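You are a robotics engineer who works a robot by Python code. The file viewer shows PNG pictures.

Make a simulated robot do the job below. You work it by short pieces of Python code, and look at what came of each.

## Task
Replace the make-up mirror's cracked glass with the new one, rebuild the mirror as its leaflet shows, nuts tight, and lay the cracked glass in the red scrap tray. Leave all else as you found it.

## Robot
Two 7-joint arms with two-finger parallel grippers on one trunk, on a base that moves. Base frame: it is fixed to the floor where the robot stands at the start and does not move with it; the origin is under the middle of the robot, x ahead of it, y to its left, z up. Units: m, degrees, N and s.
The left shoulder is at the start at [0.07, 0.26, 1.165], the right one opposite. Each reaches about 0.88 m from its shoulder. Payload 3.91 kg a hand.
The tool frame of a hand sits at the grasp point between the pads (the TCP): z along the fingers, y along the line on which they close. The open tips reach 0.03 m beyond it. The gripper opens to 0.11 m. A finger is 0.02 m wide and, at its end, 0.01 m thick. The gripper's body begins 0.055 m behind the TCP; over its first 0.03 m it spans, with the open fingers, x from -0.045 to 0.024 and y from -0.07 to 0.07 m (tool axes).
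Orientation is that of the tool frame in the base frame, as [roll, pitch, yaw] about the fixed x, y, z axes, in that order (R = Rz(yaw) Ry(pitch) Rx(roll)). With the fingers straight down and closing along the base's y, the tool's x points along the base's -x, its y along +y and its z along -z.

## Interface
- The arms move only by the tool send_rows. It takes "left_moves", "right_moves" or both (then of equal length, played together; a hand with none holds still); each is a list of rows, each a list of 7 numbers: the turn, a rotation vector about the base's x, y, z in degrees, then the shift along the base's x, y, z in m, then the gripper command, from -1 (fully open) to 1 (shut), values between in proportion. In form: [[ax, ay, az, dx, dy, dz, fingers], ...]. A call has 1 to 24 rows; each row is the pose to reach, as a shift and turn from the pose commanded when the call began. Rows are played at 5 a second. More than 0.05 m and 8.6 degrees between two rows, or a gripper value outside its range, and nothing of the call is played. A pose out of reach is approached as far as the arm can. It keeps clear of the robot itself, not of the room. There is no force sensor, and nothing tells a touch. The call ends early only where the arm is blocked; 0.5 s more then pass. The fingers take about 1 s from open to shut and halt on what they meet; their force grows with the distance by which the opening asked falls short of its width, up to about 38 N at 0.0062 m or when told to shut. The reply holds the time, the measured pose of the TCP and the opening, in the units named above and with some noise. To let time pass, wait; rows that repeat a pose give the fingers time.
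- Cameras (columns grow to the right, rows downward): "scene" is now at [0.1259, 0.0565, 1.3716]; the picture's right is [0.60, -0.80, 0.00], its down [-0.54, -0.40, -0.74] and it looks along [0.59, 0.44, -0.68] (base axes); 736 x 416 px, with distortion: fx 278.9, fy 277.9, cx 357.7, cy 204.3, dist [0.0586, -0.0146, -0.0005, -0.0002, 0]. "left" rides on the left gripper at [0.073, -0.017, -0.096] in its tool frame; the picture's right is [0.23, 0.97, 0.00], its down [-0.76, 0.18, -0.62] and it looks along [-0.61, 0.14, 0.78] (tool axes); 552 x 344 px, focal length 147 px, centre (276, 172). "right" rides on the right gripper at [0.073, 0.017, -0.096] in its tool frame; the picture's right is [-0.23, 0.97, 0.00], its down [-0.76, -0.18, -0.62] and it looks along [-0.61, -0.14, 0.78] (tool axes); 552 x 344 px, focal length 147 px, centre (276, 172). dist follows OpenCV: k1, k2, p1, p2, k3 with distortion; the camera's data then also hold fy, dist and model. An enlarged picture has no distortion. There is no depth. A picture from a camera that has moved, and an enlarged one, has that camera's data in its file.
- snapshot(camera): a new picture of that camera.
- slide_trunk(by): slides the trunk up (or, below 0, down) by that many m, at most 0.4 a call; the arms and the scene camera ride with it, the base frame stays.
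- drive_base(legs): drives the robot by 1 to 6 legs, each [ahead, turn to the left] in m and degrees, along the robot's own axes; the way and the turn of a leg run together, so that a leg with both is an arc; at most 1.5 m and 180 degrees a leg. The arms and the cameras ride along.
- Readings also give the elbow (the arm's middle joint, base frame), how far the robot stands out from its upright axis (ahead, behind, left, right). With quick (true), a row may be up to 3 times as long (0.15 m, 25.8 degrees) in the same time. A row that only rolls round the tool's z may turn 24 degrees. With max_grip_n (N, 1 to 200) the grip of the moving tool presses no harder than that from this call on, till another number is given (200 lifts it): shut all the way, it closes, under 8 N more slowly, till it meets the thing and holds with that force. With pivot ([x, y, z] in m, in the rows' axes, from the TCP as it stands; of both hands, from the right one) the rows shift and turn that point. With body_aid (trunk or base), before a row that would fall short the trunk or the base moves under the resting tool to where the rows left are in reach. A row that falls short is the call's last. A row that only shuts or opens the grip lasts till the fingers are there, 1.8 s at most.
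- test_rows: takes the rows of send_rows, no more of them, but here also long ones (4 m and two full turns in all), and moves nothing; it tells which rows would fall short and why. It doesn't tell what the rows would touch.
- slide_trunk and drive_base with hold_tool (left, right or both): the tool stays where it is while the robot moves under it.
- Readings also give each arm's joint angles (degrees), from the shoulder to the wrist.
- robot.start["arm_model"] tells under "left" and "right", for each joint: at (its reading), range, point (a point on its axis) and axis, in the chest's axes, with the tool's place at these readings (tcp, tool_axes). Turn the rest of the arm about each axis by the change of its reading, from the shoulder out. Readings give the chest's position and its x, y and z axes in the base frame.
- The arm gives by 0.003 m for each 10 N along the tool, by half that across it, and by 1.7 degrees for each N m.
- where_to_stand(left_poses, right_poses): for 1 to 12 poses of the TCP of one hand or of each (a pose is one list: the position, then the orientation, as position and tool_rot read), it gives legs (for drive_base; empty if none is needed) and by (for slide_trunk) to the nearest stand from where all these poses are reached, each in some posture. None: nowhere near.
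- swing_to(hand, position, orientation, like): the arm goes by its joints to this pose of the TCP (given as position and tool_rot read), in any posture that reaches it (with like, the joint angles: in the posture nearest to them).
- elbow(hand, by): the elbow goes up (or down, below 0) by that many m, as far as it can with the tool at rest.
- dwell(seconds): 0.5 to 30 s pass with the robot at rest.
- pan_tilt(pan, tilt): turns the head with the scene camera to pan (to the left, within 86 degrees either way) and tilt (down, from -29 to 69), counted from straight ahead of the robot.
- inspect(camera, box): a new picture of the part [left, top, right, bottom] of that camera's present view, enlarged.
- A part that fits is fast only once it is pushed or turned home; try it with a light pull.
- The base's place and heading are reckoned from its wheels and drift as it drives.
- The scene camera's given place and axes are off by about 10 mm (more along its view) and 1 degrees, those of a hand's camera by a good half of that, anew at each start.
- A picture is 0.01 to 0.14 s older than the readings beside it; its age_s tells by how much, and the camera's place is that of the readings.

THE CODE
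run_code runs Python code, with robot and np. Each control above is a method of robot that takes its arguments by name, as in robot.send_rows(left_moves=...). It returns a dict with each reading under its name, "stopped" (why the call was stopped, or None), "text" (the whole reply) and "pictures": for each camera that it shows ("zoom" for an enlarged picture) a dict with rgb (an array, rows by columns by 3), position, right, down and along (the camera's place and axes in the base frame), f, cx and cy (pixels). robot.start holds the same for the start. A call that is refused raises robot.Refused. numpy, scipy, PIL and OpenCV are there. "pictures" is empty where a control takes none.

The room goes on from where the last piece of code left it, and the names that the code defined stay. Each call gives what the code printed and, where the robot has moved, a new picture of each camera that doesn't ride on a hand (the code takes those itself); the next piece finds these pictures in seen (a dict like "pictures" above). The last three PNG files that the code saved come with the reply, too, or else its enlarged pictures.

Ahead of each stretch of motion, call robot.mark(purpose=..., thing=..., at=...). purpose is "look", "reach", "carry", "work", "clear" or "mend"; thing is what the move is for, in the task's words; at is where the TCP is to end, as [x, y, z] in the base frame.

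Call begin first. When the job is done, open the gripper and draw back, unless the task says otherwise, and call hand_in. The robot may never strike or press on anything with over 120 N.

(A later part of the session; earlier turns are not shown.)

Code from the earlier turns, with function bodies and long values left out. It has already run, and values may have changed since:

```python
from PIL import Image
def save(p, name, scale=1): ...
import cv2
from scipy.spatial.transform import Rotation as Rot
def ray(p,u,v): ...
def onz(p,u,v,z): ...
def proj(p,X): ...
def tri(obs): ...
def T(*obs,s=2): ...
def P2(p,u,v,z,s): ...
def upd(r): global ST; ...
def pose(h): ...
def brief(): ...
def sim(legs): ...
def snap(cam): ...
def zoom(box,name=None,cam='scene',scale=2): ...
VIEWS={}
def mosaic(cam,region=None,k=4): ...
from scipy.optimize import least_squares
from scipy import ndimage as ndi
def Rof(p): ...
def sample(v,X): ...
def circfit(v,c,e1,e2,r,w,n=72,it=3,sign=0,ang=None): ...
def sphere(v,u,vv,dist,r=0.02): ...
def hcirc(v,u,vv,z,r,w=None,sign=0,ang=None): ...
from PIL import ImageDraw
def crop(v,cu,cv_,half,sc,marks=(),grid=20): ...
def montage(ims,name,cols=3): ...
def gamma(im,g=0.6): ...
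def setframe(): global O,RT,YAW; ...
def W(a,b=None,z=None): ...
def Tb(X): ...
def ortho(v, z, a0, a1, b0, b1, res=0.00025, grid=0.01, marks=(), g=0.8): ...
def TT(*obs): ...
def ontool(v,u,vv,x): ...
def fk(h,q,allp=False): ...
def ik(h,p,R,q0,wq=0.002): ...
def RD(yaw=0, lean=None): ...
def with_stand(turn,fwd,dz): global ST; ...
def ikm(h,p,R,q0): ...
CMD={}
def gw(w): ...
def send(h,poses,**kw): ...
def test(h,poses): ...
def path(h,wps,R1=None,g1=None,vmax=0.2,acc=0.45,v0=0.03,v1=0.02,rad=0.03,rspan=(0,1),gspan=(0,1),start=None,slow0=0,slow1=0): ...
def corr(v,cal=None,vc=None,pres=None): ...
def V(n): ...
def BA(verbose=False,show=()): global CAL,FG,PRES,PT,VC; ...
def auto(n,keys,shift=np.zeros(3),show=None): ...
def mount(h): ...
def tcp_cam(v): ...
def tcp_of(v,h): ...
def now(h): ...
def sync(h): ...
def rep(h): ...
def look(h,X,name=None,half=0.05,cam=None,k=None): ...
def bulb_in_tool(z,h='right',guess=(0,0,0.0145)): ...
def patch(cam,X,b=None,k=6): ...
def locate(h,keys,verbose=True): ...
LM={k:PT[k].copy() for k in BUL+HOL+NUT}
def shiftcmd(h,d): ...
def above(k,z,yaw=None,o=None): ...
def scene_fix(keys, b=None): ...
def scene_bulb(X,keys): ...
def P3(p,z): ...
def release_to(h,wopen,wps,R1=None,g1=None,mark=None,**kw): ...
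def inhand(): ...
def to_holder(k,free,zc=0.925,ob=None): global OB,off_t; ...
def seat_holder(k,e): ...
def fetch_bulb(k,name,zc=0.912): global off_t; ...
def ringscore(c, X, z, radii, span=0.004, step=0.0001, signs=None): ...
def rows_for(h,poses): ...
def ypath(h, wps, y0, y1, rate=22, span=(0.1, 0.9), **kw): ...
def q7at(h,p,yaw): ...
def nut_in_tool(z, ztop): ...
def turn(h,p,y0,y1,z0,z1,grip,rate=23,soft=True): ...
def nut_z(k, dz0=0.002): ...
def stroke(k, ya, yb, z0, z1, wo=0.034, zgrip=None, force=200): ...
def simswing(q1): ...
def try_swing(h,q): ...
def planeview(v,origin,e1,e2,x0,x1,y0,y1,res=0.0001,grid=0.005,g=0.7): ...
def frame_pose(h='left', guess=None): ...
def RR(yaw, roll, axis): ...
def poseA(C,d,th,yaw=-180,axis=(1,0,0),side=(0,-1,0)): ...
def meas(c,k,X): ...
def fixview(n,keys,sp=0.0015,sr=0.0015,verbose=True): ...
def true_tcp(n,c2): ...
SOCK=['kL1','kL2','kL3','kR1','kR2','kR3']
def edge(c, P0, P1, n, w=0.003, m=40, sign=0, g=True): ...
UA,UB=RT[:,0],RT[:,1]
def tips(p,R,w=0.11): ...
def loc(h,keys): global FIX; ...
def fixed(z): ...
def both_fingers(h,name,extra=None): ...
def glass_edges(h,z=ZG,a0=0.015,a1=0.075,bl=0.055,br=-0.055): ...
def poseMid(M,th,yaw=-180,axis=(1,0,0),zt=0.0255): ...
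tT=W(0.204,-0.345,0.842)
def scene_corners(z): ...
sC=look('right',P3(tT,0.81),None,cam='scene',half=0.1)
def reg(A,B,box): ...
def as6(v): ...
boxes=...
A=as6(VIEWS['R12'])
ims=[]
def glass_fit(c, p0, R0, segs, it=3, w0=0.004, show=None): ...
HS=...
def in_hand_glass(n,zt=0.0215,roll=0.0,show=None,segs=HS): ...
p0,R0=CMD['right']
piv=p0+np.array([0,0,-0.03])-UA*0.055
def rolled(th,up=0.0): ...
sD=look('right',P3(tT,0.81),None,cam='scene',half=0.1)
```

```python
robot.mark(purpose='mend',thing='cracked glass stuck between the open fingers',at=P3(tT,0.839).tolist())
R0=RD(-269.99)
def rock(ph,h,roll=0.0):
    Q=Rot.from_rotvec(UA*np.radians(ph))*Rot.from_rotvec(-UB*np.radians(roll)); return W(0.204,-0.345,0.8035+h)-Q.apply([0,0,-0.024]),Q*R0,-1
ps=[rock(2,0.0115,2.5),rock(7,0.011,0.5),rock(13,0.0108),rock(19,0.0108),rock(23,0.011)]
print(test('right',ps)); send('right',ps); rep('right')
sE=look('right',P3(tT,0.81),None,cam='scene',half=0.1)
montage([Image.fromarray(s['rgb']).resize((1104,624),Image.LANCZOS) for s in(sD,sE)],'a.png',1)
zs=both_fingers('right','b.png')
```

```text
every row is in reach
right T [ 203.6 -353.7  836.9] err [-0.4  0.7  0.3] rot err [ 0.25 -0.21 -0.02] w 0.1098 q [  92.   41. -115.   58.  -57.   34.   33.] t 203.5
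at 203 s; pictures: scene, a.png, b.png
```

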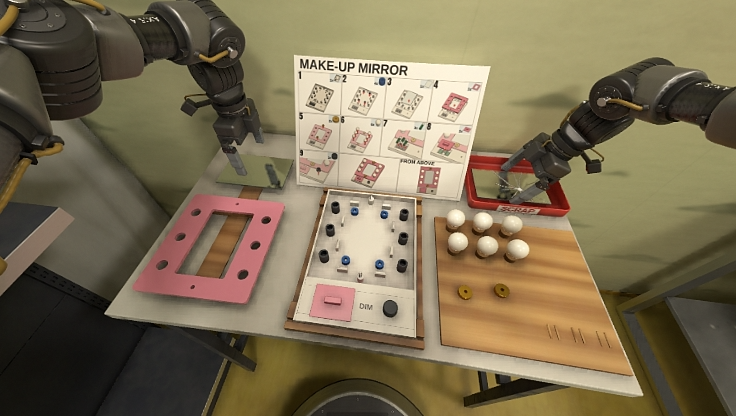

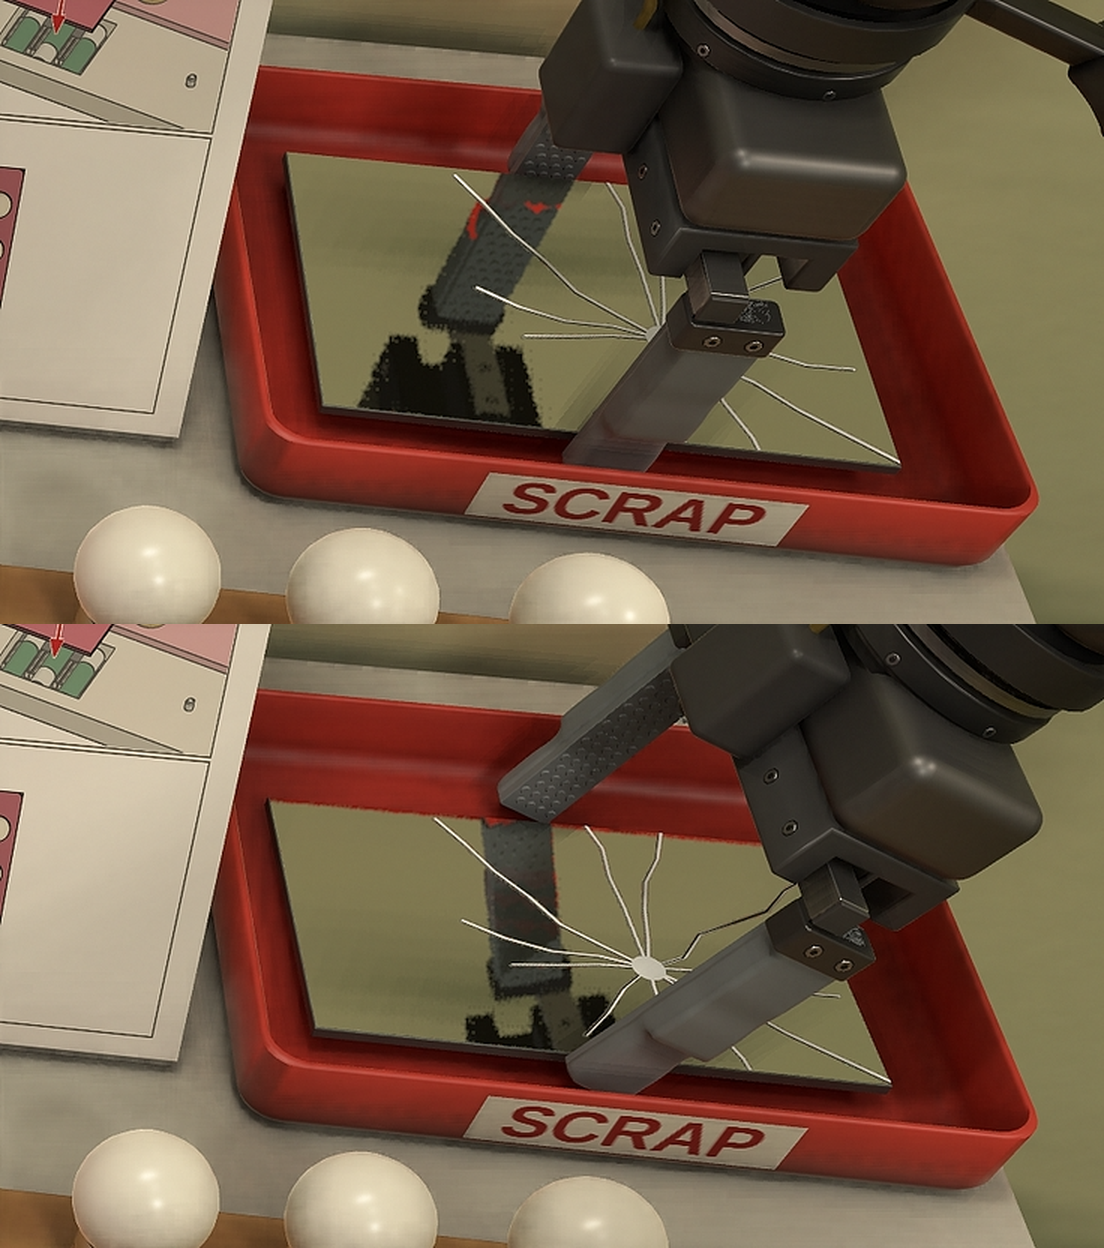

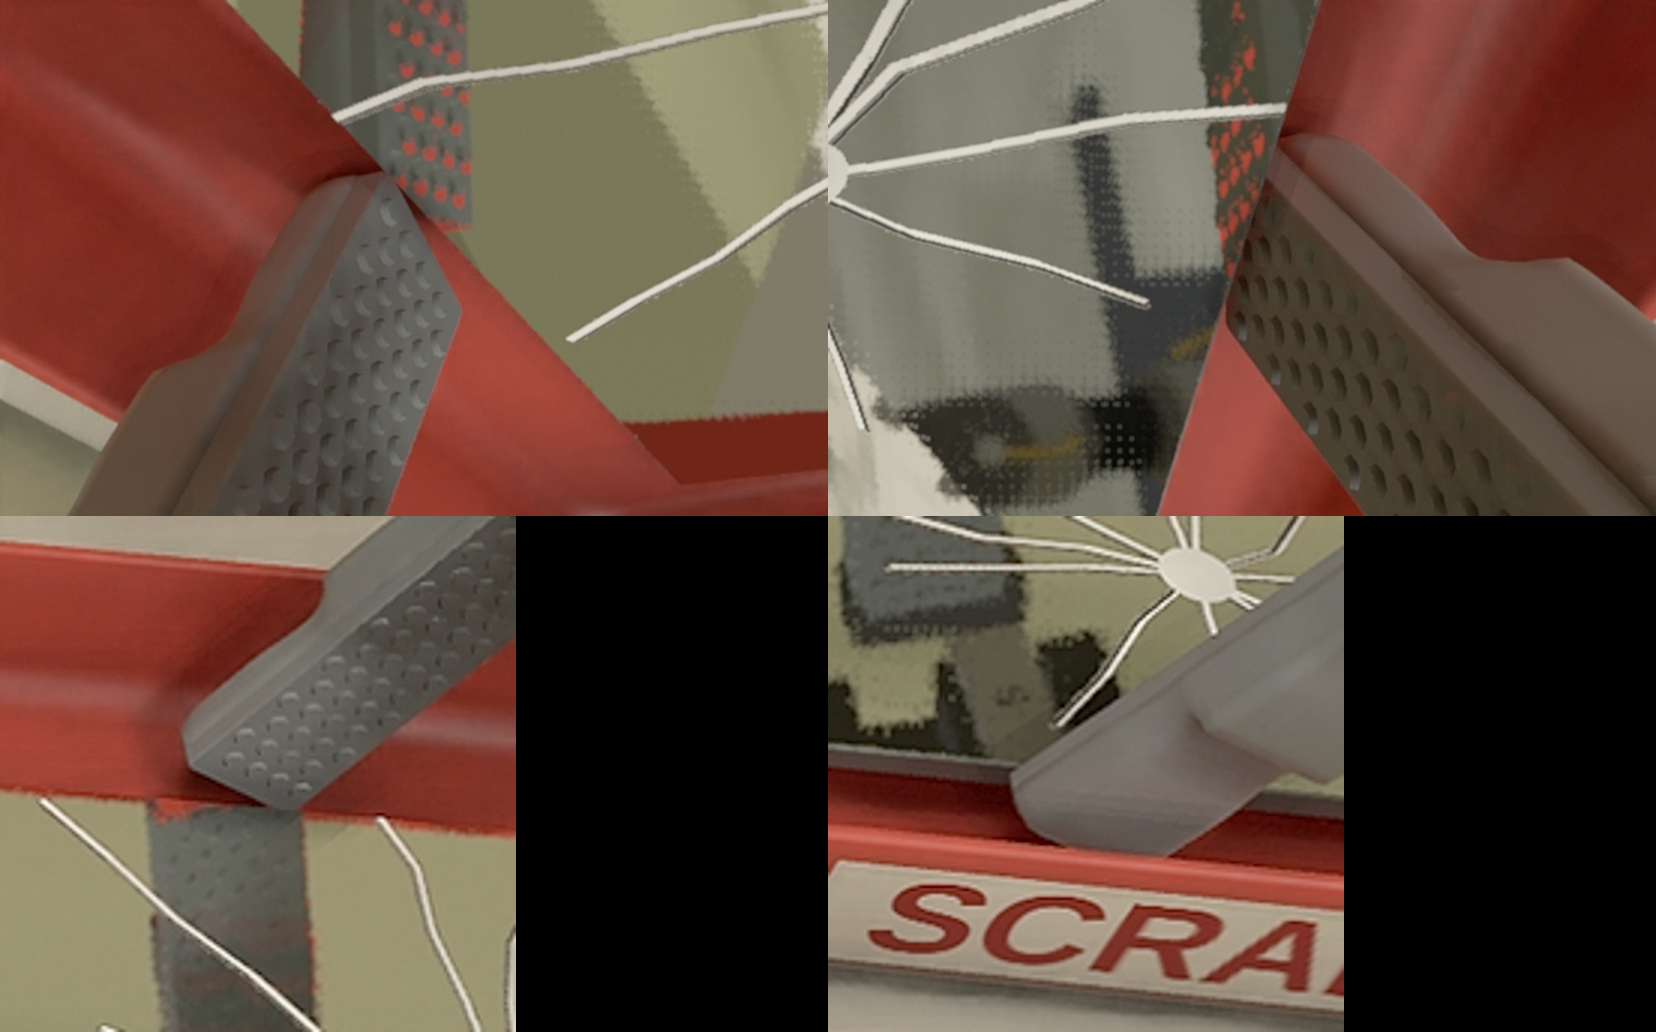

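```python
ps=[rock(20,0.0135,2.5),rock(15,0.0145,3.5)]
send('right',ps); rep('right')
sF=look('right',P3(tT,0.81),None,cam='scene',half=0.1)
montage([Image.fromarray(s['rgb']).resize((1104,624),Image.LANCZOS) for s in(sE,sF)],'a.png',1)
zs=both_fingers('right','b.png')
```

```text
right T [ 202.1 -350.2  840.9] err [-0.5  1.  -0.2] rot err [ 0.58 -0.29  0.01] w 0.1098 q [  94.   42. -114.   67.  -58.   21.   38.] t 204.3
at 204 s; pictures: scene, a.png, b.png
```

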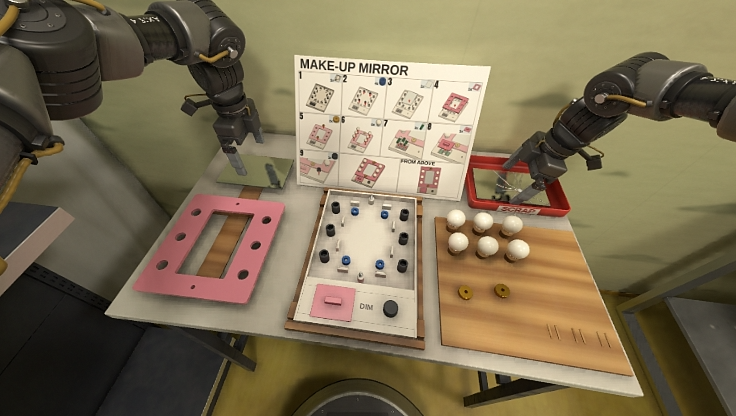

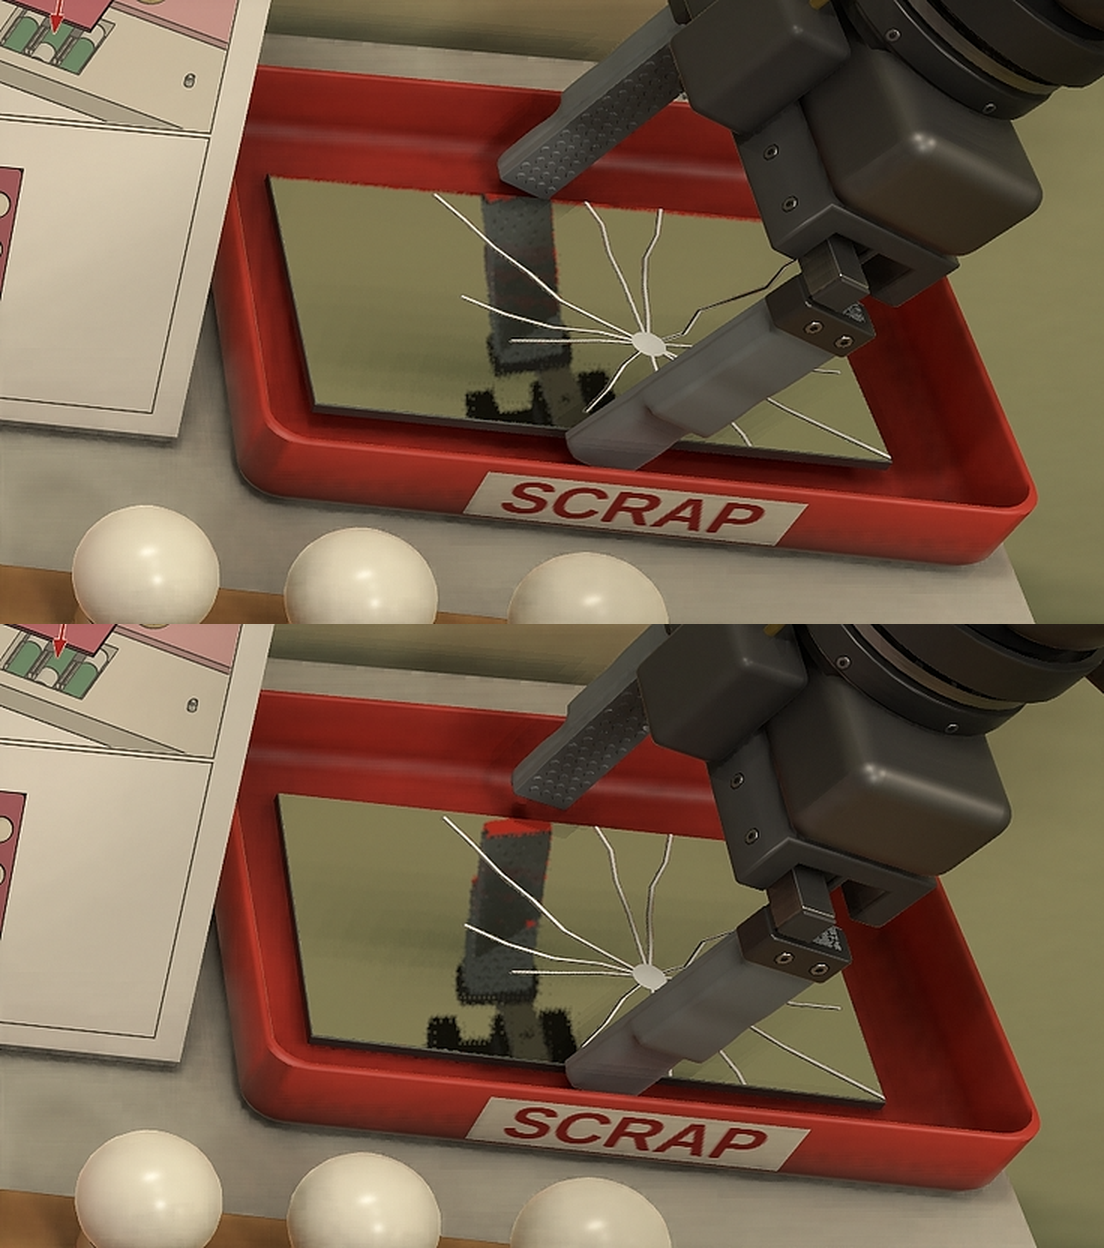

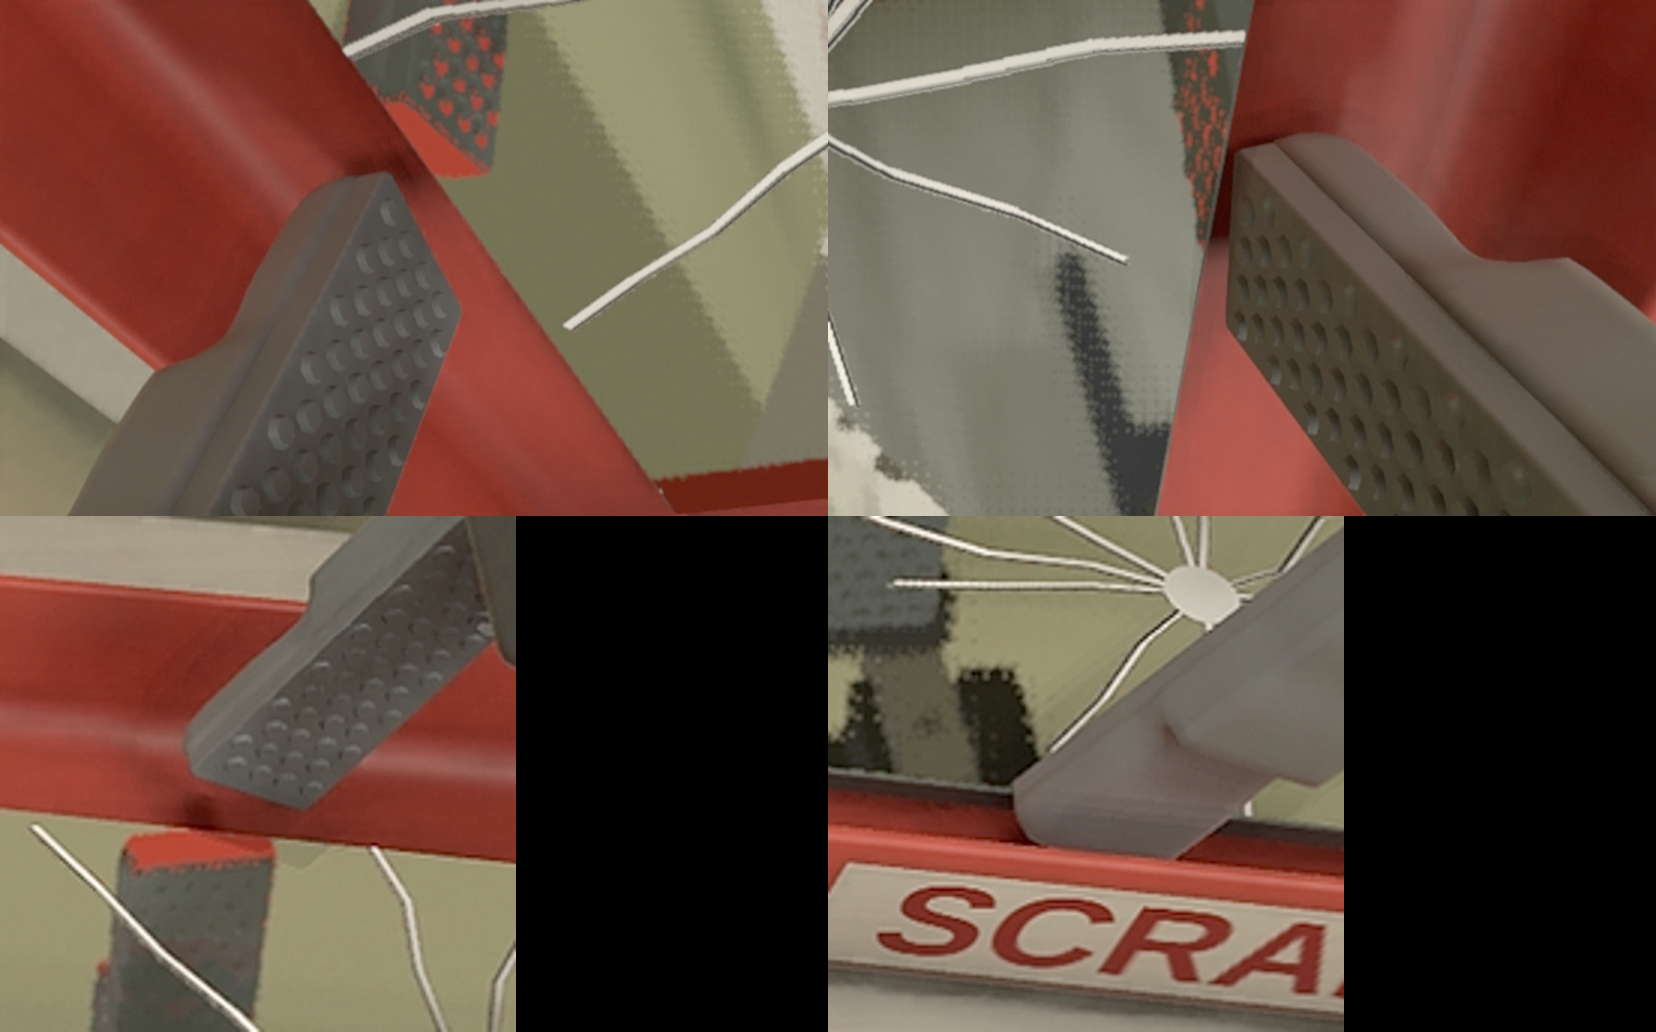

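```python
p=CMD['right'][0]; park=W(-0.05,-0.26,0.95)
robot.mark(purpose='clear',thing='cracked glass in the scrap tray',at=park.tolist())
ps=path('right',[p+RT@[-0.004,-0.015,0.075],W(0.06,-0.33,0.95),park],R1=RD(-255),g1=gw(0.045),rspan=(0.1,0.8),gspan=(0.35,0.8),rad=[0.03,0.06],v0=0.04,v1=0.05)
print(test('right',ps)); send('right',ps); rep('right')
VIEWS['S16']=mosaic('scene',[200,130,600,300],k=6)
cS=fixview('S16',SOCK)
ortho(cS,0.8153,-0.125,0.125,-0.115,0.115,res=0.00022,grid=0.01).save('a.png')
Image.fromarray(VIEWS['S16']['rgb'][860:1350,2750:3500]).resize((1125,735),Image.LANCZOS).save('b.png')
VIEWS['L16']=mosaic('left',[150,0,400,230],k=6)
montage([ortho(c,0.8223,0.08,0.24,0.21,0.41,res=0.00025,grid=0.01) for c in(cS,V('L16'))],'c.png')
```

```text
every row is in reach
right T [ -53.3 -259.5  950.5] err [-3.3  0.5  0.5] rot err [ 0.48 -0.02 -0.18] w 0.0673 q [ 117.   42. -114.  138.  -71.    9.   85.] t 207.1
   kL1 [ 0.3 -0.1] 4.6
   kL2 [ 0.4 -0.2] 4.9
   kL3 [0.5 0. ] 4.9
   kR1 [0.5 0.1] 4.7
   kR2 [0.4 0.1] 4.8
   kR3 [0.5 0.1] 4.8
fix [-0.5 -0.   0.5] [ 0.01  0.02 -0.01] res 0.7 6
at 208 s; pictures: scene, a.png, b.png, c.png
```

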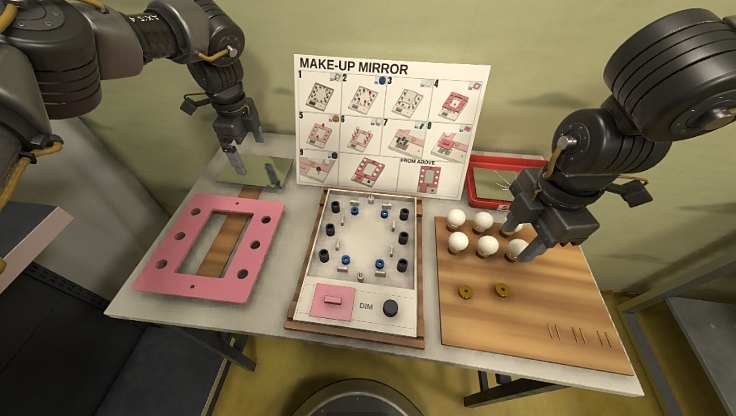

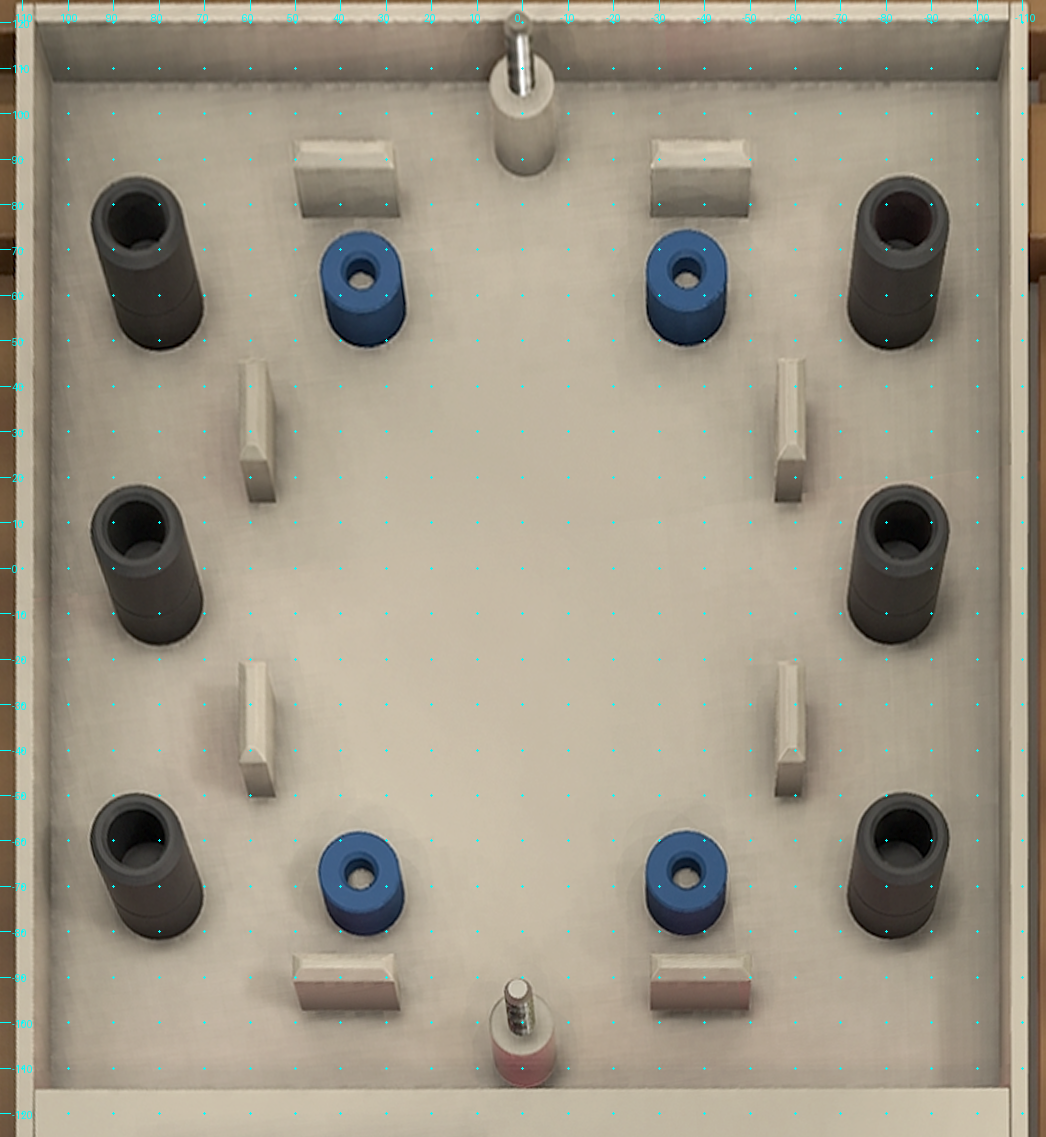

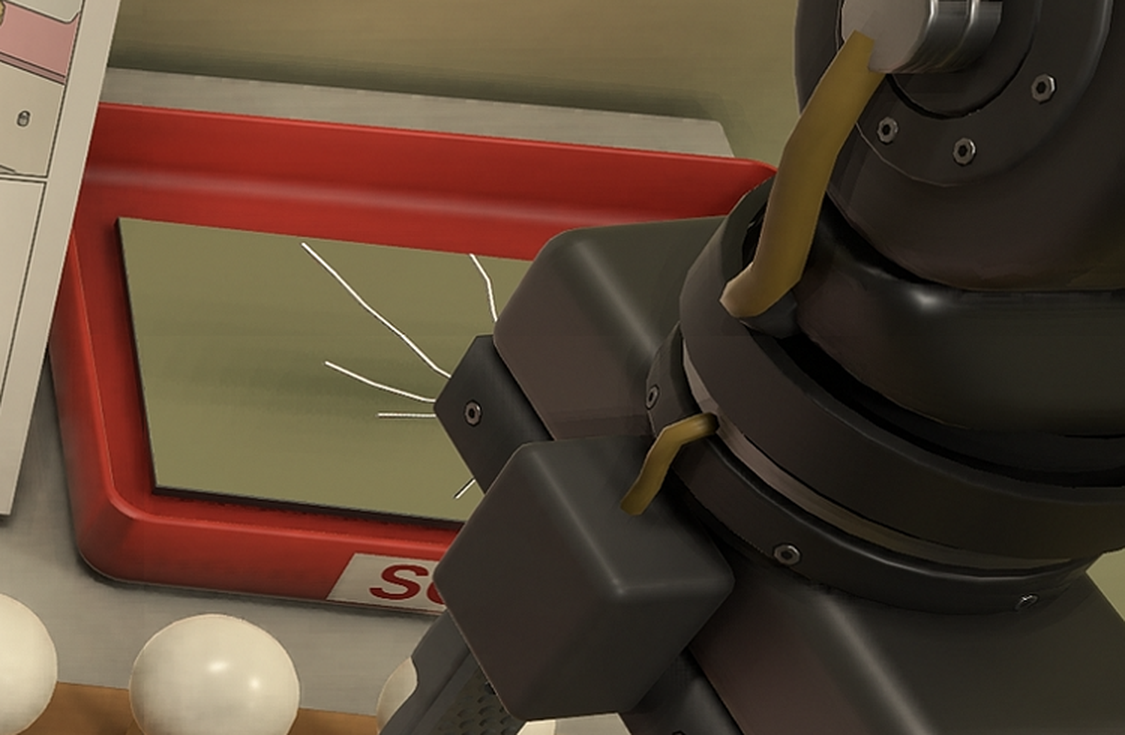

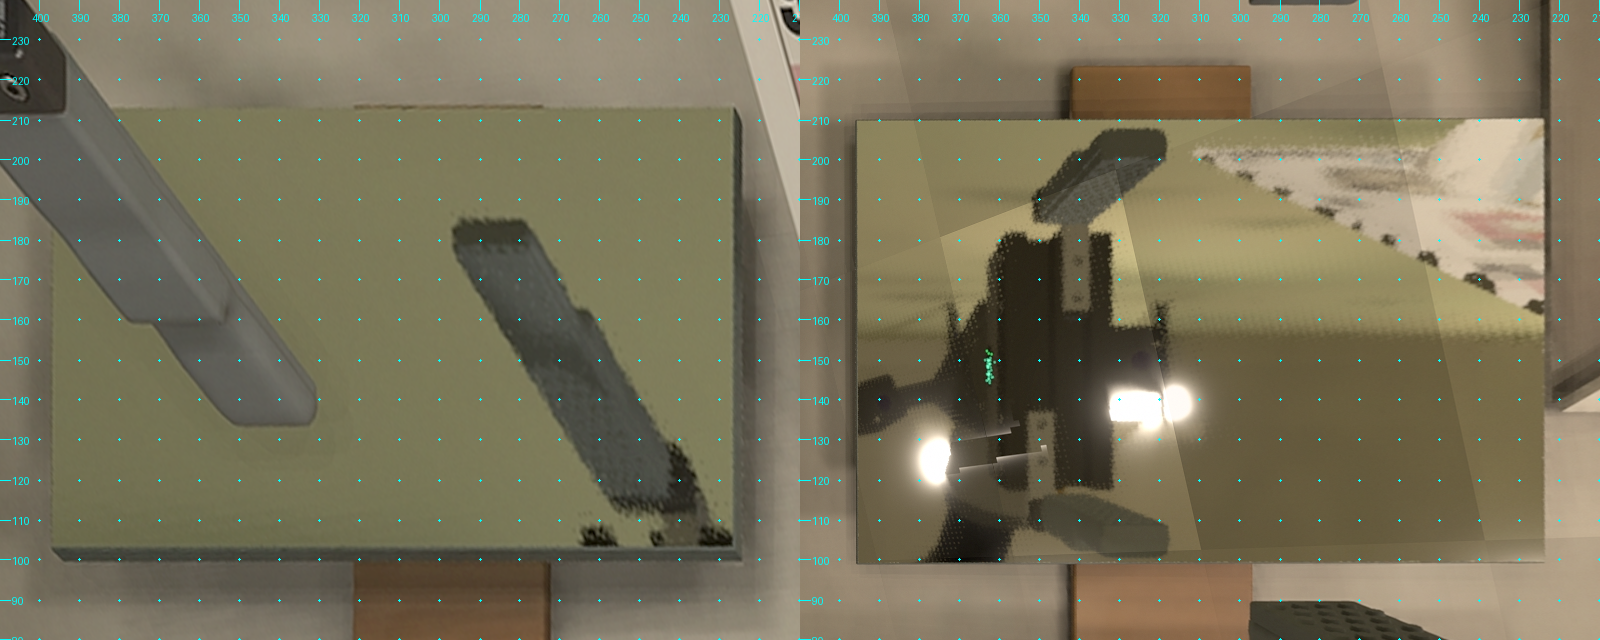

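```python
def edge_obs(cam,p,R,segs,w):
    out=[]
    for sg in segs:
        A,B=[p+R.apply([x,y,0]) for x,y in sg]; n=np.cross(R.apply([0,0,1]),B-A); n/=np.linalg.norm(n)
        e0,e1,q=edge(cam,A,B,n,w=w)
        if q>0.5: out+=[(sg,proj(cam,A+n*e0)[0],q),(sg,proj(cam,B+n*e1)[0],q)]
    return out
def level_fit(cam,p0,R0,segs,w0=0.005,tilt=0.002,show=None,sz=0.004):
    p=np.array(p0,float); R=R0
    for k in range(3):
        pts=edge_obs(cam,p,R,segs,w0 if k==0 else 0.001)
        def f(x):
            pp=p+x[:3]; RR_=Rot.from_rotvec(x[3:])*R; tot=(RR_*R0.inv()).as_rotvec()
            r=[(pp-p0)/[0.01,0.01,sz],tot/[tilt,tilt,0.05]]
            for sg,uv,q in pts:
                a,b=proj(cam,np.array([pp+RR_.apply([x_,y_,0]) for x_,y_ in sg])); t=(b-a)/np.linalg.norm(b-a); r.append([((uv-a)[0]*t[1]-(uv-a)[1]*t[0])/0.7])
            return np.concatenate(r)
        s=least_squares(f,np.zeros(6),x_scale=0.001,loss='soft_l1'); p=p+s.x[:3]; R=Rot.from_rotvec(s.x[3:])*R
    print('edges',len(pts)//2,'res',s.fun[6:].round(1),'rot',np.degrees((R*R0.inv()).as_rotvec()@RT).round(2))
    if show:
        uv=proj(cam,np.array([p+R.apply([x,y,0]) for x,y in((0.085,0.055),(0.085,-0.055),(-0.085,-0.055),(-0.085,0.055))]))
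        im=gamma(Image.fromarray(cam['rgb'])); d=ImageDraw.Draw(im); d.line([tuple(u) for u in uv]+[tuple(uv[0])],fill='cyan')
        l,t=uv.min(0)-60; r,b=uv.max(0)+60; im=im.crop((max(l,0),max(t,0),r,b)); im.thumbnail((1100,1100)); im.save(show)
    return p,R
RGN=Rot.from_euler('z',YAW+90,degrees=True)   # glass x = +b, y = -a
SEG4=[((0.08,0.055),(0.02,0.055)),((-0.02,0.055),(-0.08,0.055)),((0.08,-0.055),(0.02,-0.055)),((-0.02,-0.055),(-0.08,-0.055)),((0.085,0.05),(0.085,-0.05)),((-0.085,0.05),(-0.085,-0.05))]
ZGN=0.8223
pg,Rg=level_fit(V('L16'),W(0.155,0.310,ZGN),RGN,SEG4,show='a.png')
GN=W(0.158,0.3115,ZGN)
def hand_from_glass(n,pg,Rg,G,RG):
    p,R=tcp_cam(VIEWS[n]); Q=RG*Rg.inv(); return G+Q.apply(p-pg),Q*Rot.from_matrix(R)
pt,Rt=hand_from_glass('L16',pg,Rg,GN,RGN); print(Tb(pg)*1000,'true hand',Tb(pt)*1000,'true-cmd',(pt-CMD['left'][0])@RT*1000,np.degrees((Rt*CMD['left'][1].inv()).as_rotvec()@RT))
print('scene edges',[np.round(np.array(edge(cS,A,B,n)[:2])*1000,2) for A,B,n in((W(0.213,0.33,ZGN),W(0.213,0.37,ZGN),UA),(W(0.213,0.23,ZGN),W(0.213,0.27,ZGN),UA),(W(0.11,0.3965,ZGN),W(0.17,0.3965,ZGN),UB))])
brief()
```

```text
edges 6 res [-0.   0.2  0.4 -0.1 -0.4  0.2 -0.6  0.3  0.2  0.   0.1 -1.1] rot [-0.08 -0.03  0.12]
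[154.4029 310.6717 823.9166] true hand [161.4443 312.398  894.0511] true-cmd [ 3.4443  0.898  -0.9489] [-0.0058 -0.1842  0.0848]
scene edges [array([ 0.02, -0.09]), array([ 0.09, -0.01]), array([0.42, 0.28])]
left [0.704, 0.7066, 0.8956] [179.8, 0.1, 107.6] w 0.1101 q [99.7, 15.2, -121.4, 51.8, -72.2, 25.0, 30.5]
right [0.6749, 0.1002, 0.9498] [-179.7, 0.4, -57.7] w 0.0673 q [116.9, 42.2, -114.4, 137.6, -71.4, 8.9, 85.4]
t 207.1 stopped None chest [0.2109, 0.1805, 1.1596] base [0.2147, 0.1796, 25.1]
at 208 s; pictures: a.png
```

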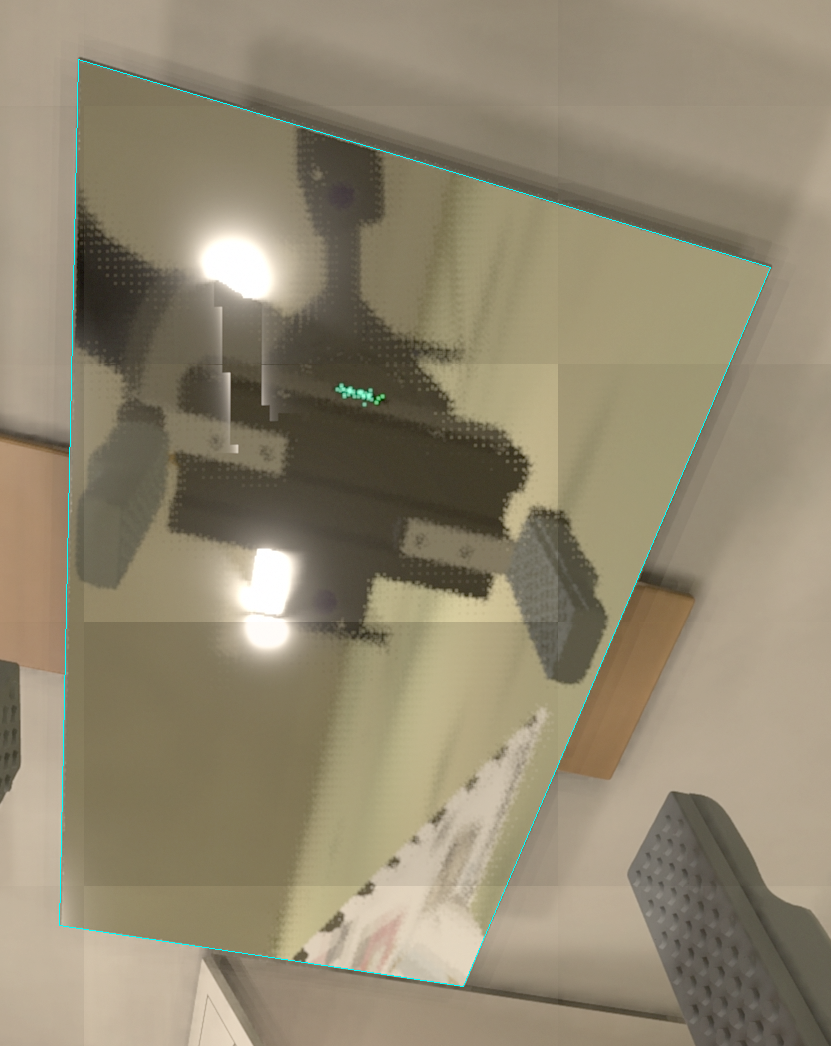

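```python
CMD['left']=(pt,Rt)
def poseN(a,d,th,b=0.3115): return poseA(W(a,b,ZGN-0.004),d,th,yaw=270,axis=(0,-1,0),side=(-1,0,0))
p1,R1=poseN(0.1003,-0.010,9.5); p2,_=poseN(0.1003,0.0110,9.5); print(tips(p1,R1),tips(p2,R1))
robot.mark(purpose='reach',thing='new glass',at=poseN(0.104,0.01,5.7)[0].tolist())
ps=path('left',[p1,p2],R1=R1,rspan=(0,0.5),vmax=0.045,v1=0.012,rad=0.005); print(test('left',ps)); send('left',ps); rep('left')
def loc_glass(G,RG,show=None,segs=SEG4[:5],name='Lx'):
    VIEWS[name]=mosaic('left',[150,0,400,230],k=4)
    p,R=tcp_cam(VIEWS[name]); Q=Rot.from_matrix(R)*CMD['left'][1].inv()
    pg,Rg=level_fit(V(name),p+Q.apply(G-CMD['left'][0]),RG,segs,show=show,w0=0.004)
    pt,Rt=hand_from_glass(name,pg,Rg,G,RG); print('glass read',(Tb(pg)*1000).round(1),'hand rel. glass',(Tb(pt)*1000).round(2),'true-cmd',((pt-CMD['left'][0])@RT*1000).round(2),np.degrees((Rt*CMD['left'][1].inv()).as_rotvec()@RT).round(2),'tips',tips(pt,Rt))
    return pt,Rt
pt,Rt=loc_glass(GN,RGN,show='b.png'); zs=both_fingers('left','a.png')
```

```text
[[98.65, 311.5, 828.16], [207.14, 311.5, 846.32]] [[102.12, 311.5, 807.45], [210.61, 311.5, 825.61]]
every row is in reach
left T [148.  311.6 848.9] err [-3.5  0.1  2.8] rot err [-0.05  0.28 -0.26] w 0.1101 q [  96.   25. -115.   69.  -63.    7.   39.] t 210.0
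edges 5 res [ 0.5 -0.5  0.  -0.3 -0.5  0.1  0.4  0.2 -0.1  0.1] rot [-0.06  0.    0.07]
glass read [154.5 310.2 825.9] hand rel. glass [151.47 312.94 845.34] true-cmd [ 0.06  1.44 -0.78] [ 0.02  0.28 -0.33] tips [[101.99, 313.23, 806.91], [210.56, 312.61, 824.55]]
at 210 s; pictures: scene, b.png, a.png
```

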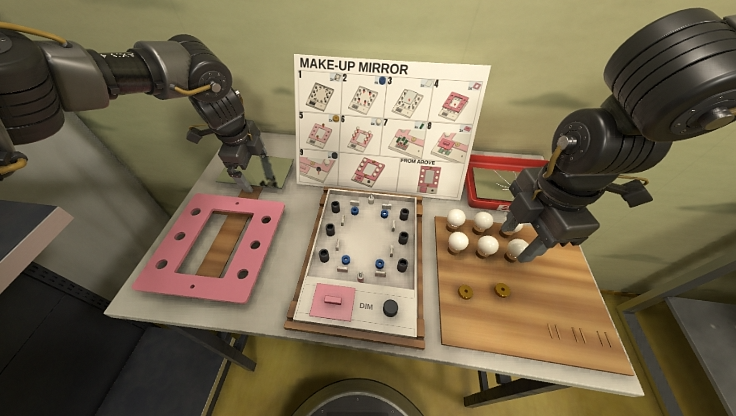

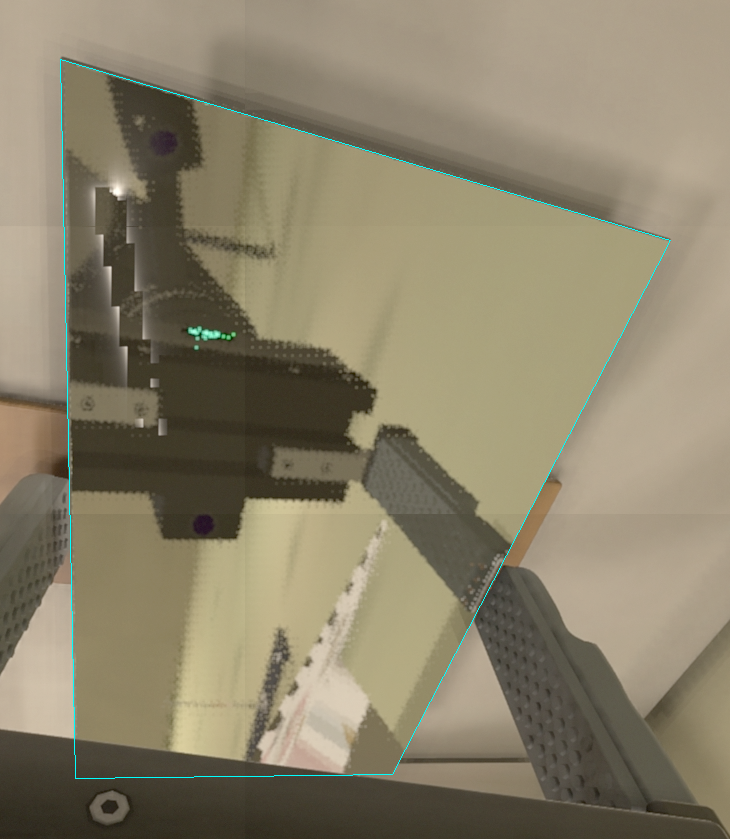

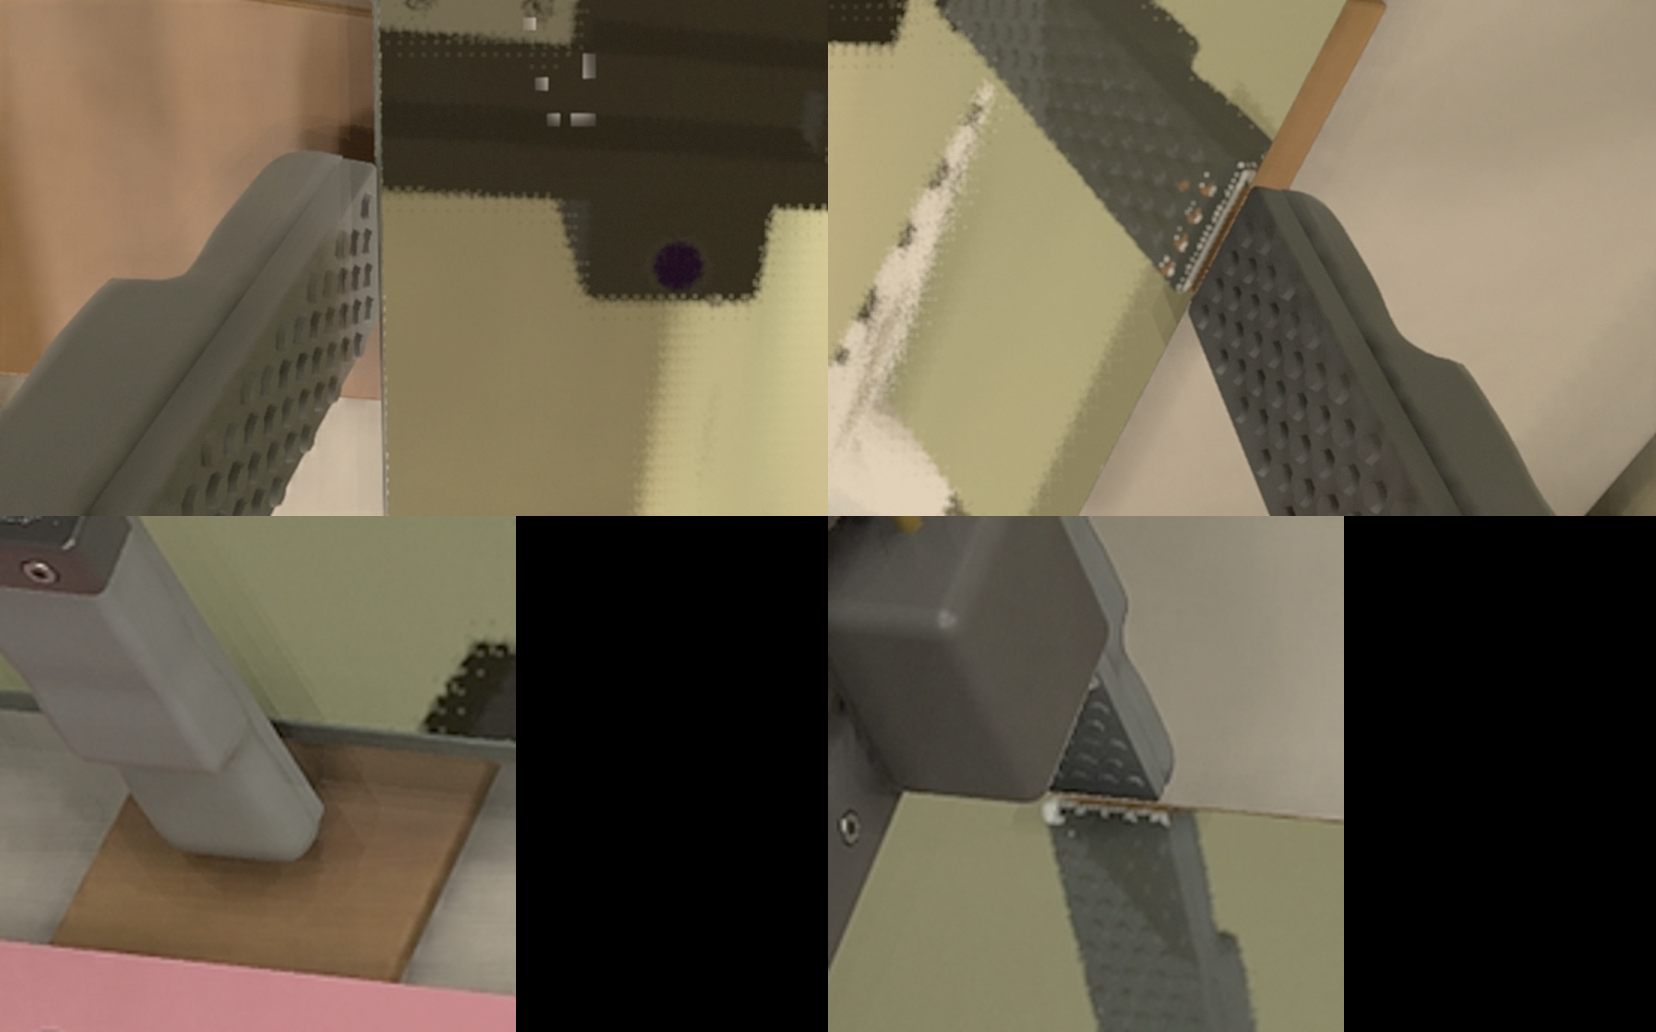

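```python
CMD['left']=(pt,Rt)
ps=[(*poseN(a,0.0112,th,b=0.312),-1) for a,th in((0.1018,9.4),(0.1034,9.3),(0.1042,8.8),(0.1048,8.0),(0.1052,7.2),(0.1054,6.4))]
send('left',ps); rep('left')
GN2=GN+UA*0.0024
pt,Rt=loc_glass(GN2,RGN,show='b.png'); zs=both_fingers('left','a.png')
def scene_newglass():
    VIEWS['Sx']=mosaic('scene',[205,140,325,209],k=6); c=V('Sx'); b=snap('scene'); ds=[]
    for k in('kL1','kL2','kL3'):
        cc=corr(patch('scene',LM[k],b)); uv,a,q,ok=meas(cc,k,LM[k]); ds.append(LM[k]-onz(cc,*uv,LM[k][2]))
    c['position']=c['position']+np.median(ds,0)
    return [np.round(np.array(edge(c,A,B,n,w=0.005)[:2])*1000,2).tolist() for A,B,n in((W(0.213,0.23,ZGN),W(0.213,0.27,ZGN),UA),(W(0.103,0.235,ZGN),W(0.103,0.28,ZGN),UA),(W(0.11,0.2265,ZGN),W(0.2,0.2265,ZGN),UB))]
print(scene_newglass())
```

```text
left T [153.5 310.9 844.6] err [-4.5 -1.1  1.5] rot err [-0.02 -0.12  0.29] w 0.1101 q [  95.   22. -116.   63.  -64.   11.   37.] t 211.5
edges 5 res [ 0.5 -0.4 -0.3 -0.1 -0.9  0.5  0.4  0.2  0.  -0. ] rot [-0.1   0.01  0.1 ]
glass read [156.  310.1 824.3] hand rel. glass [157.89 312.21 842.6 ] true-cmd [-0.07  0.21 -0.51] [ 0.09 -0.13  0.19] tips [[106.66, 312.1, 806.54], [215.94, 312.43, 819.05]]
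[[0.82, 0.76], [1.36, 1.34], [0.44, 0.22]]
at 212 s; pictures: scene, b.png, a.png
```

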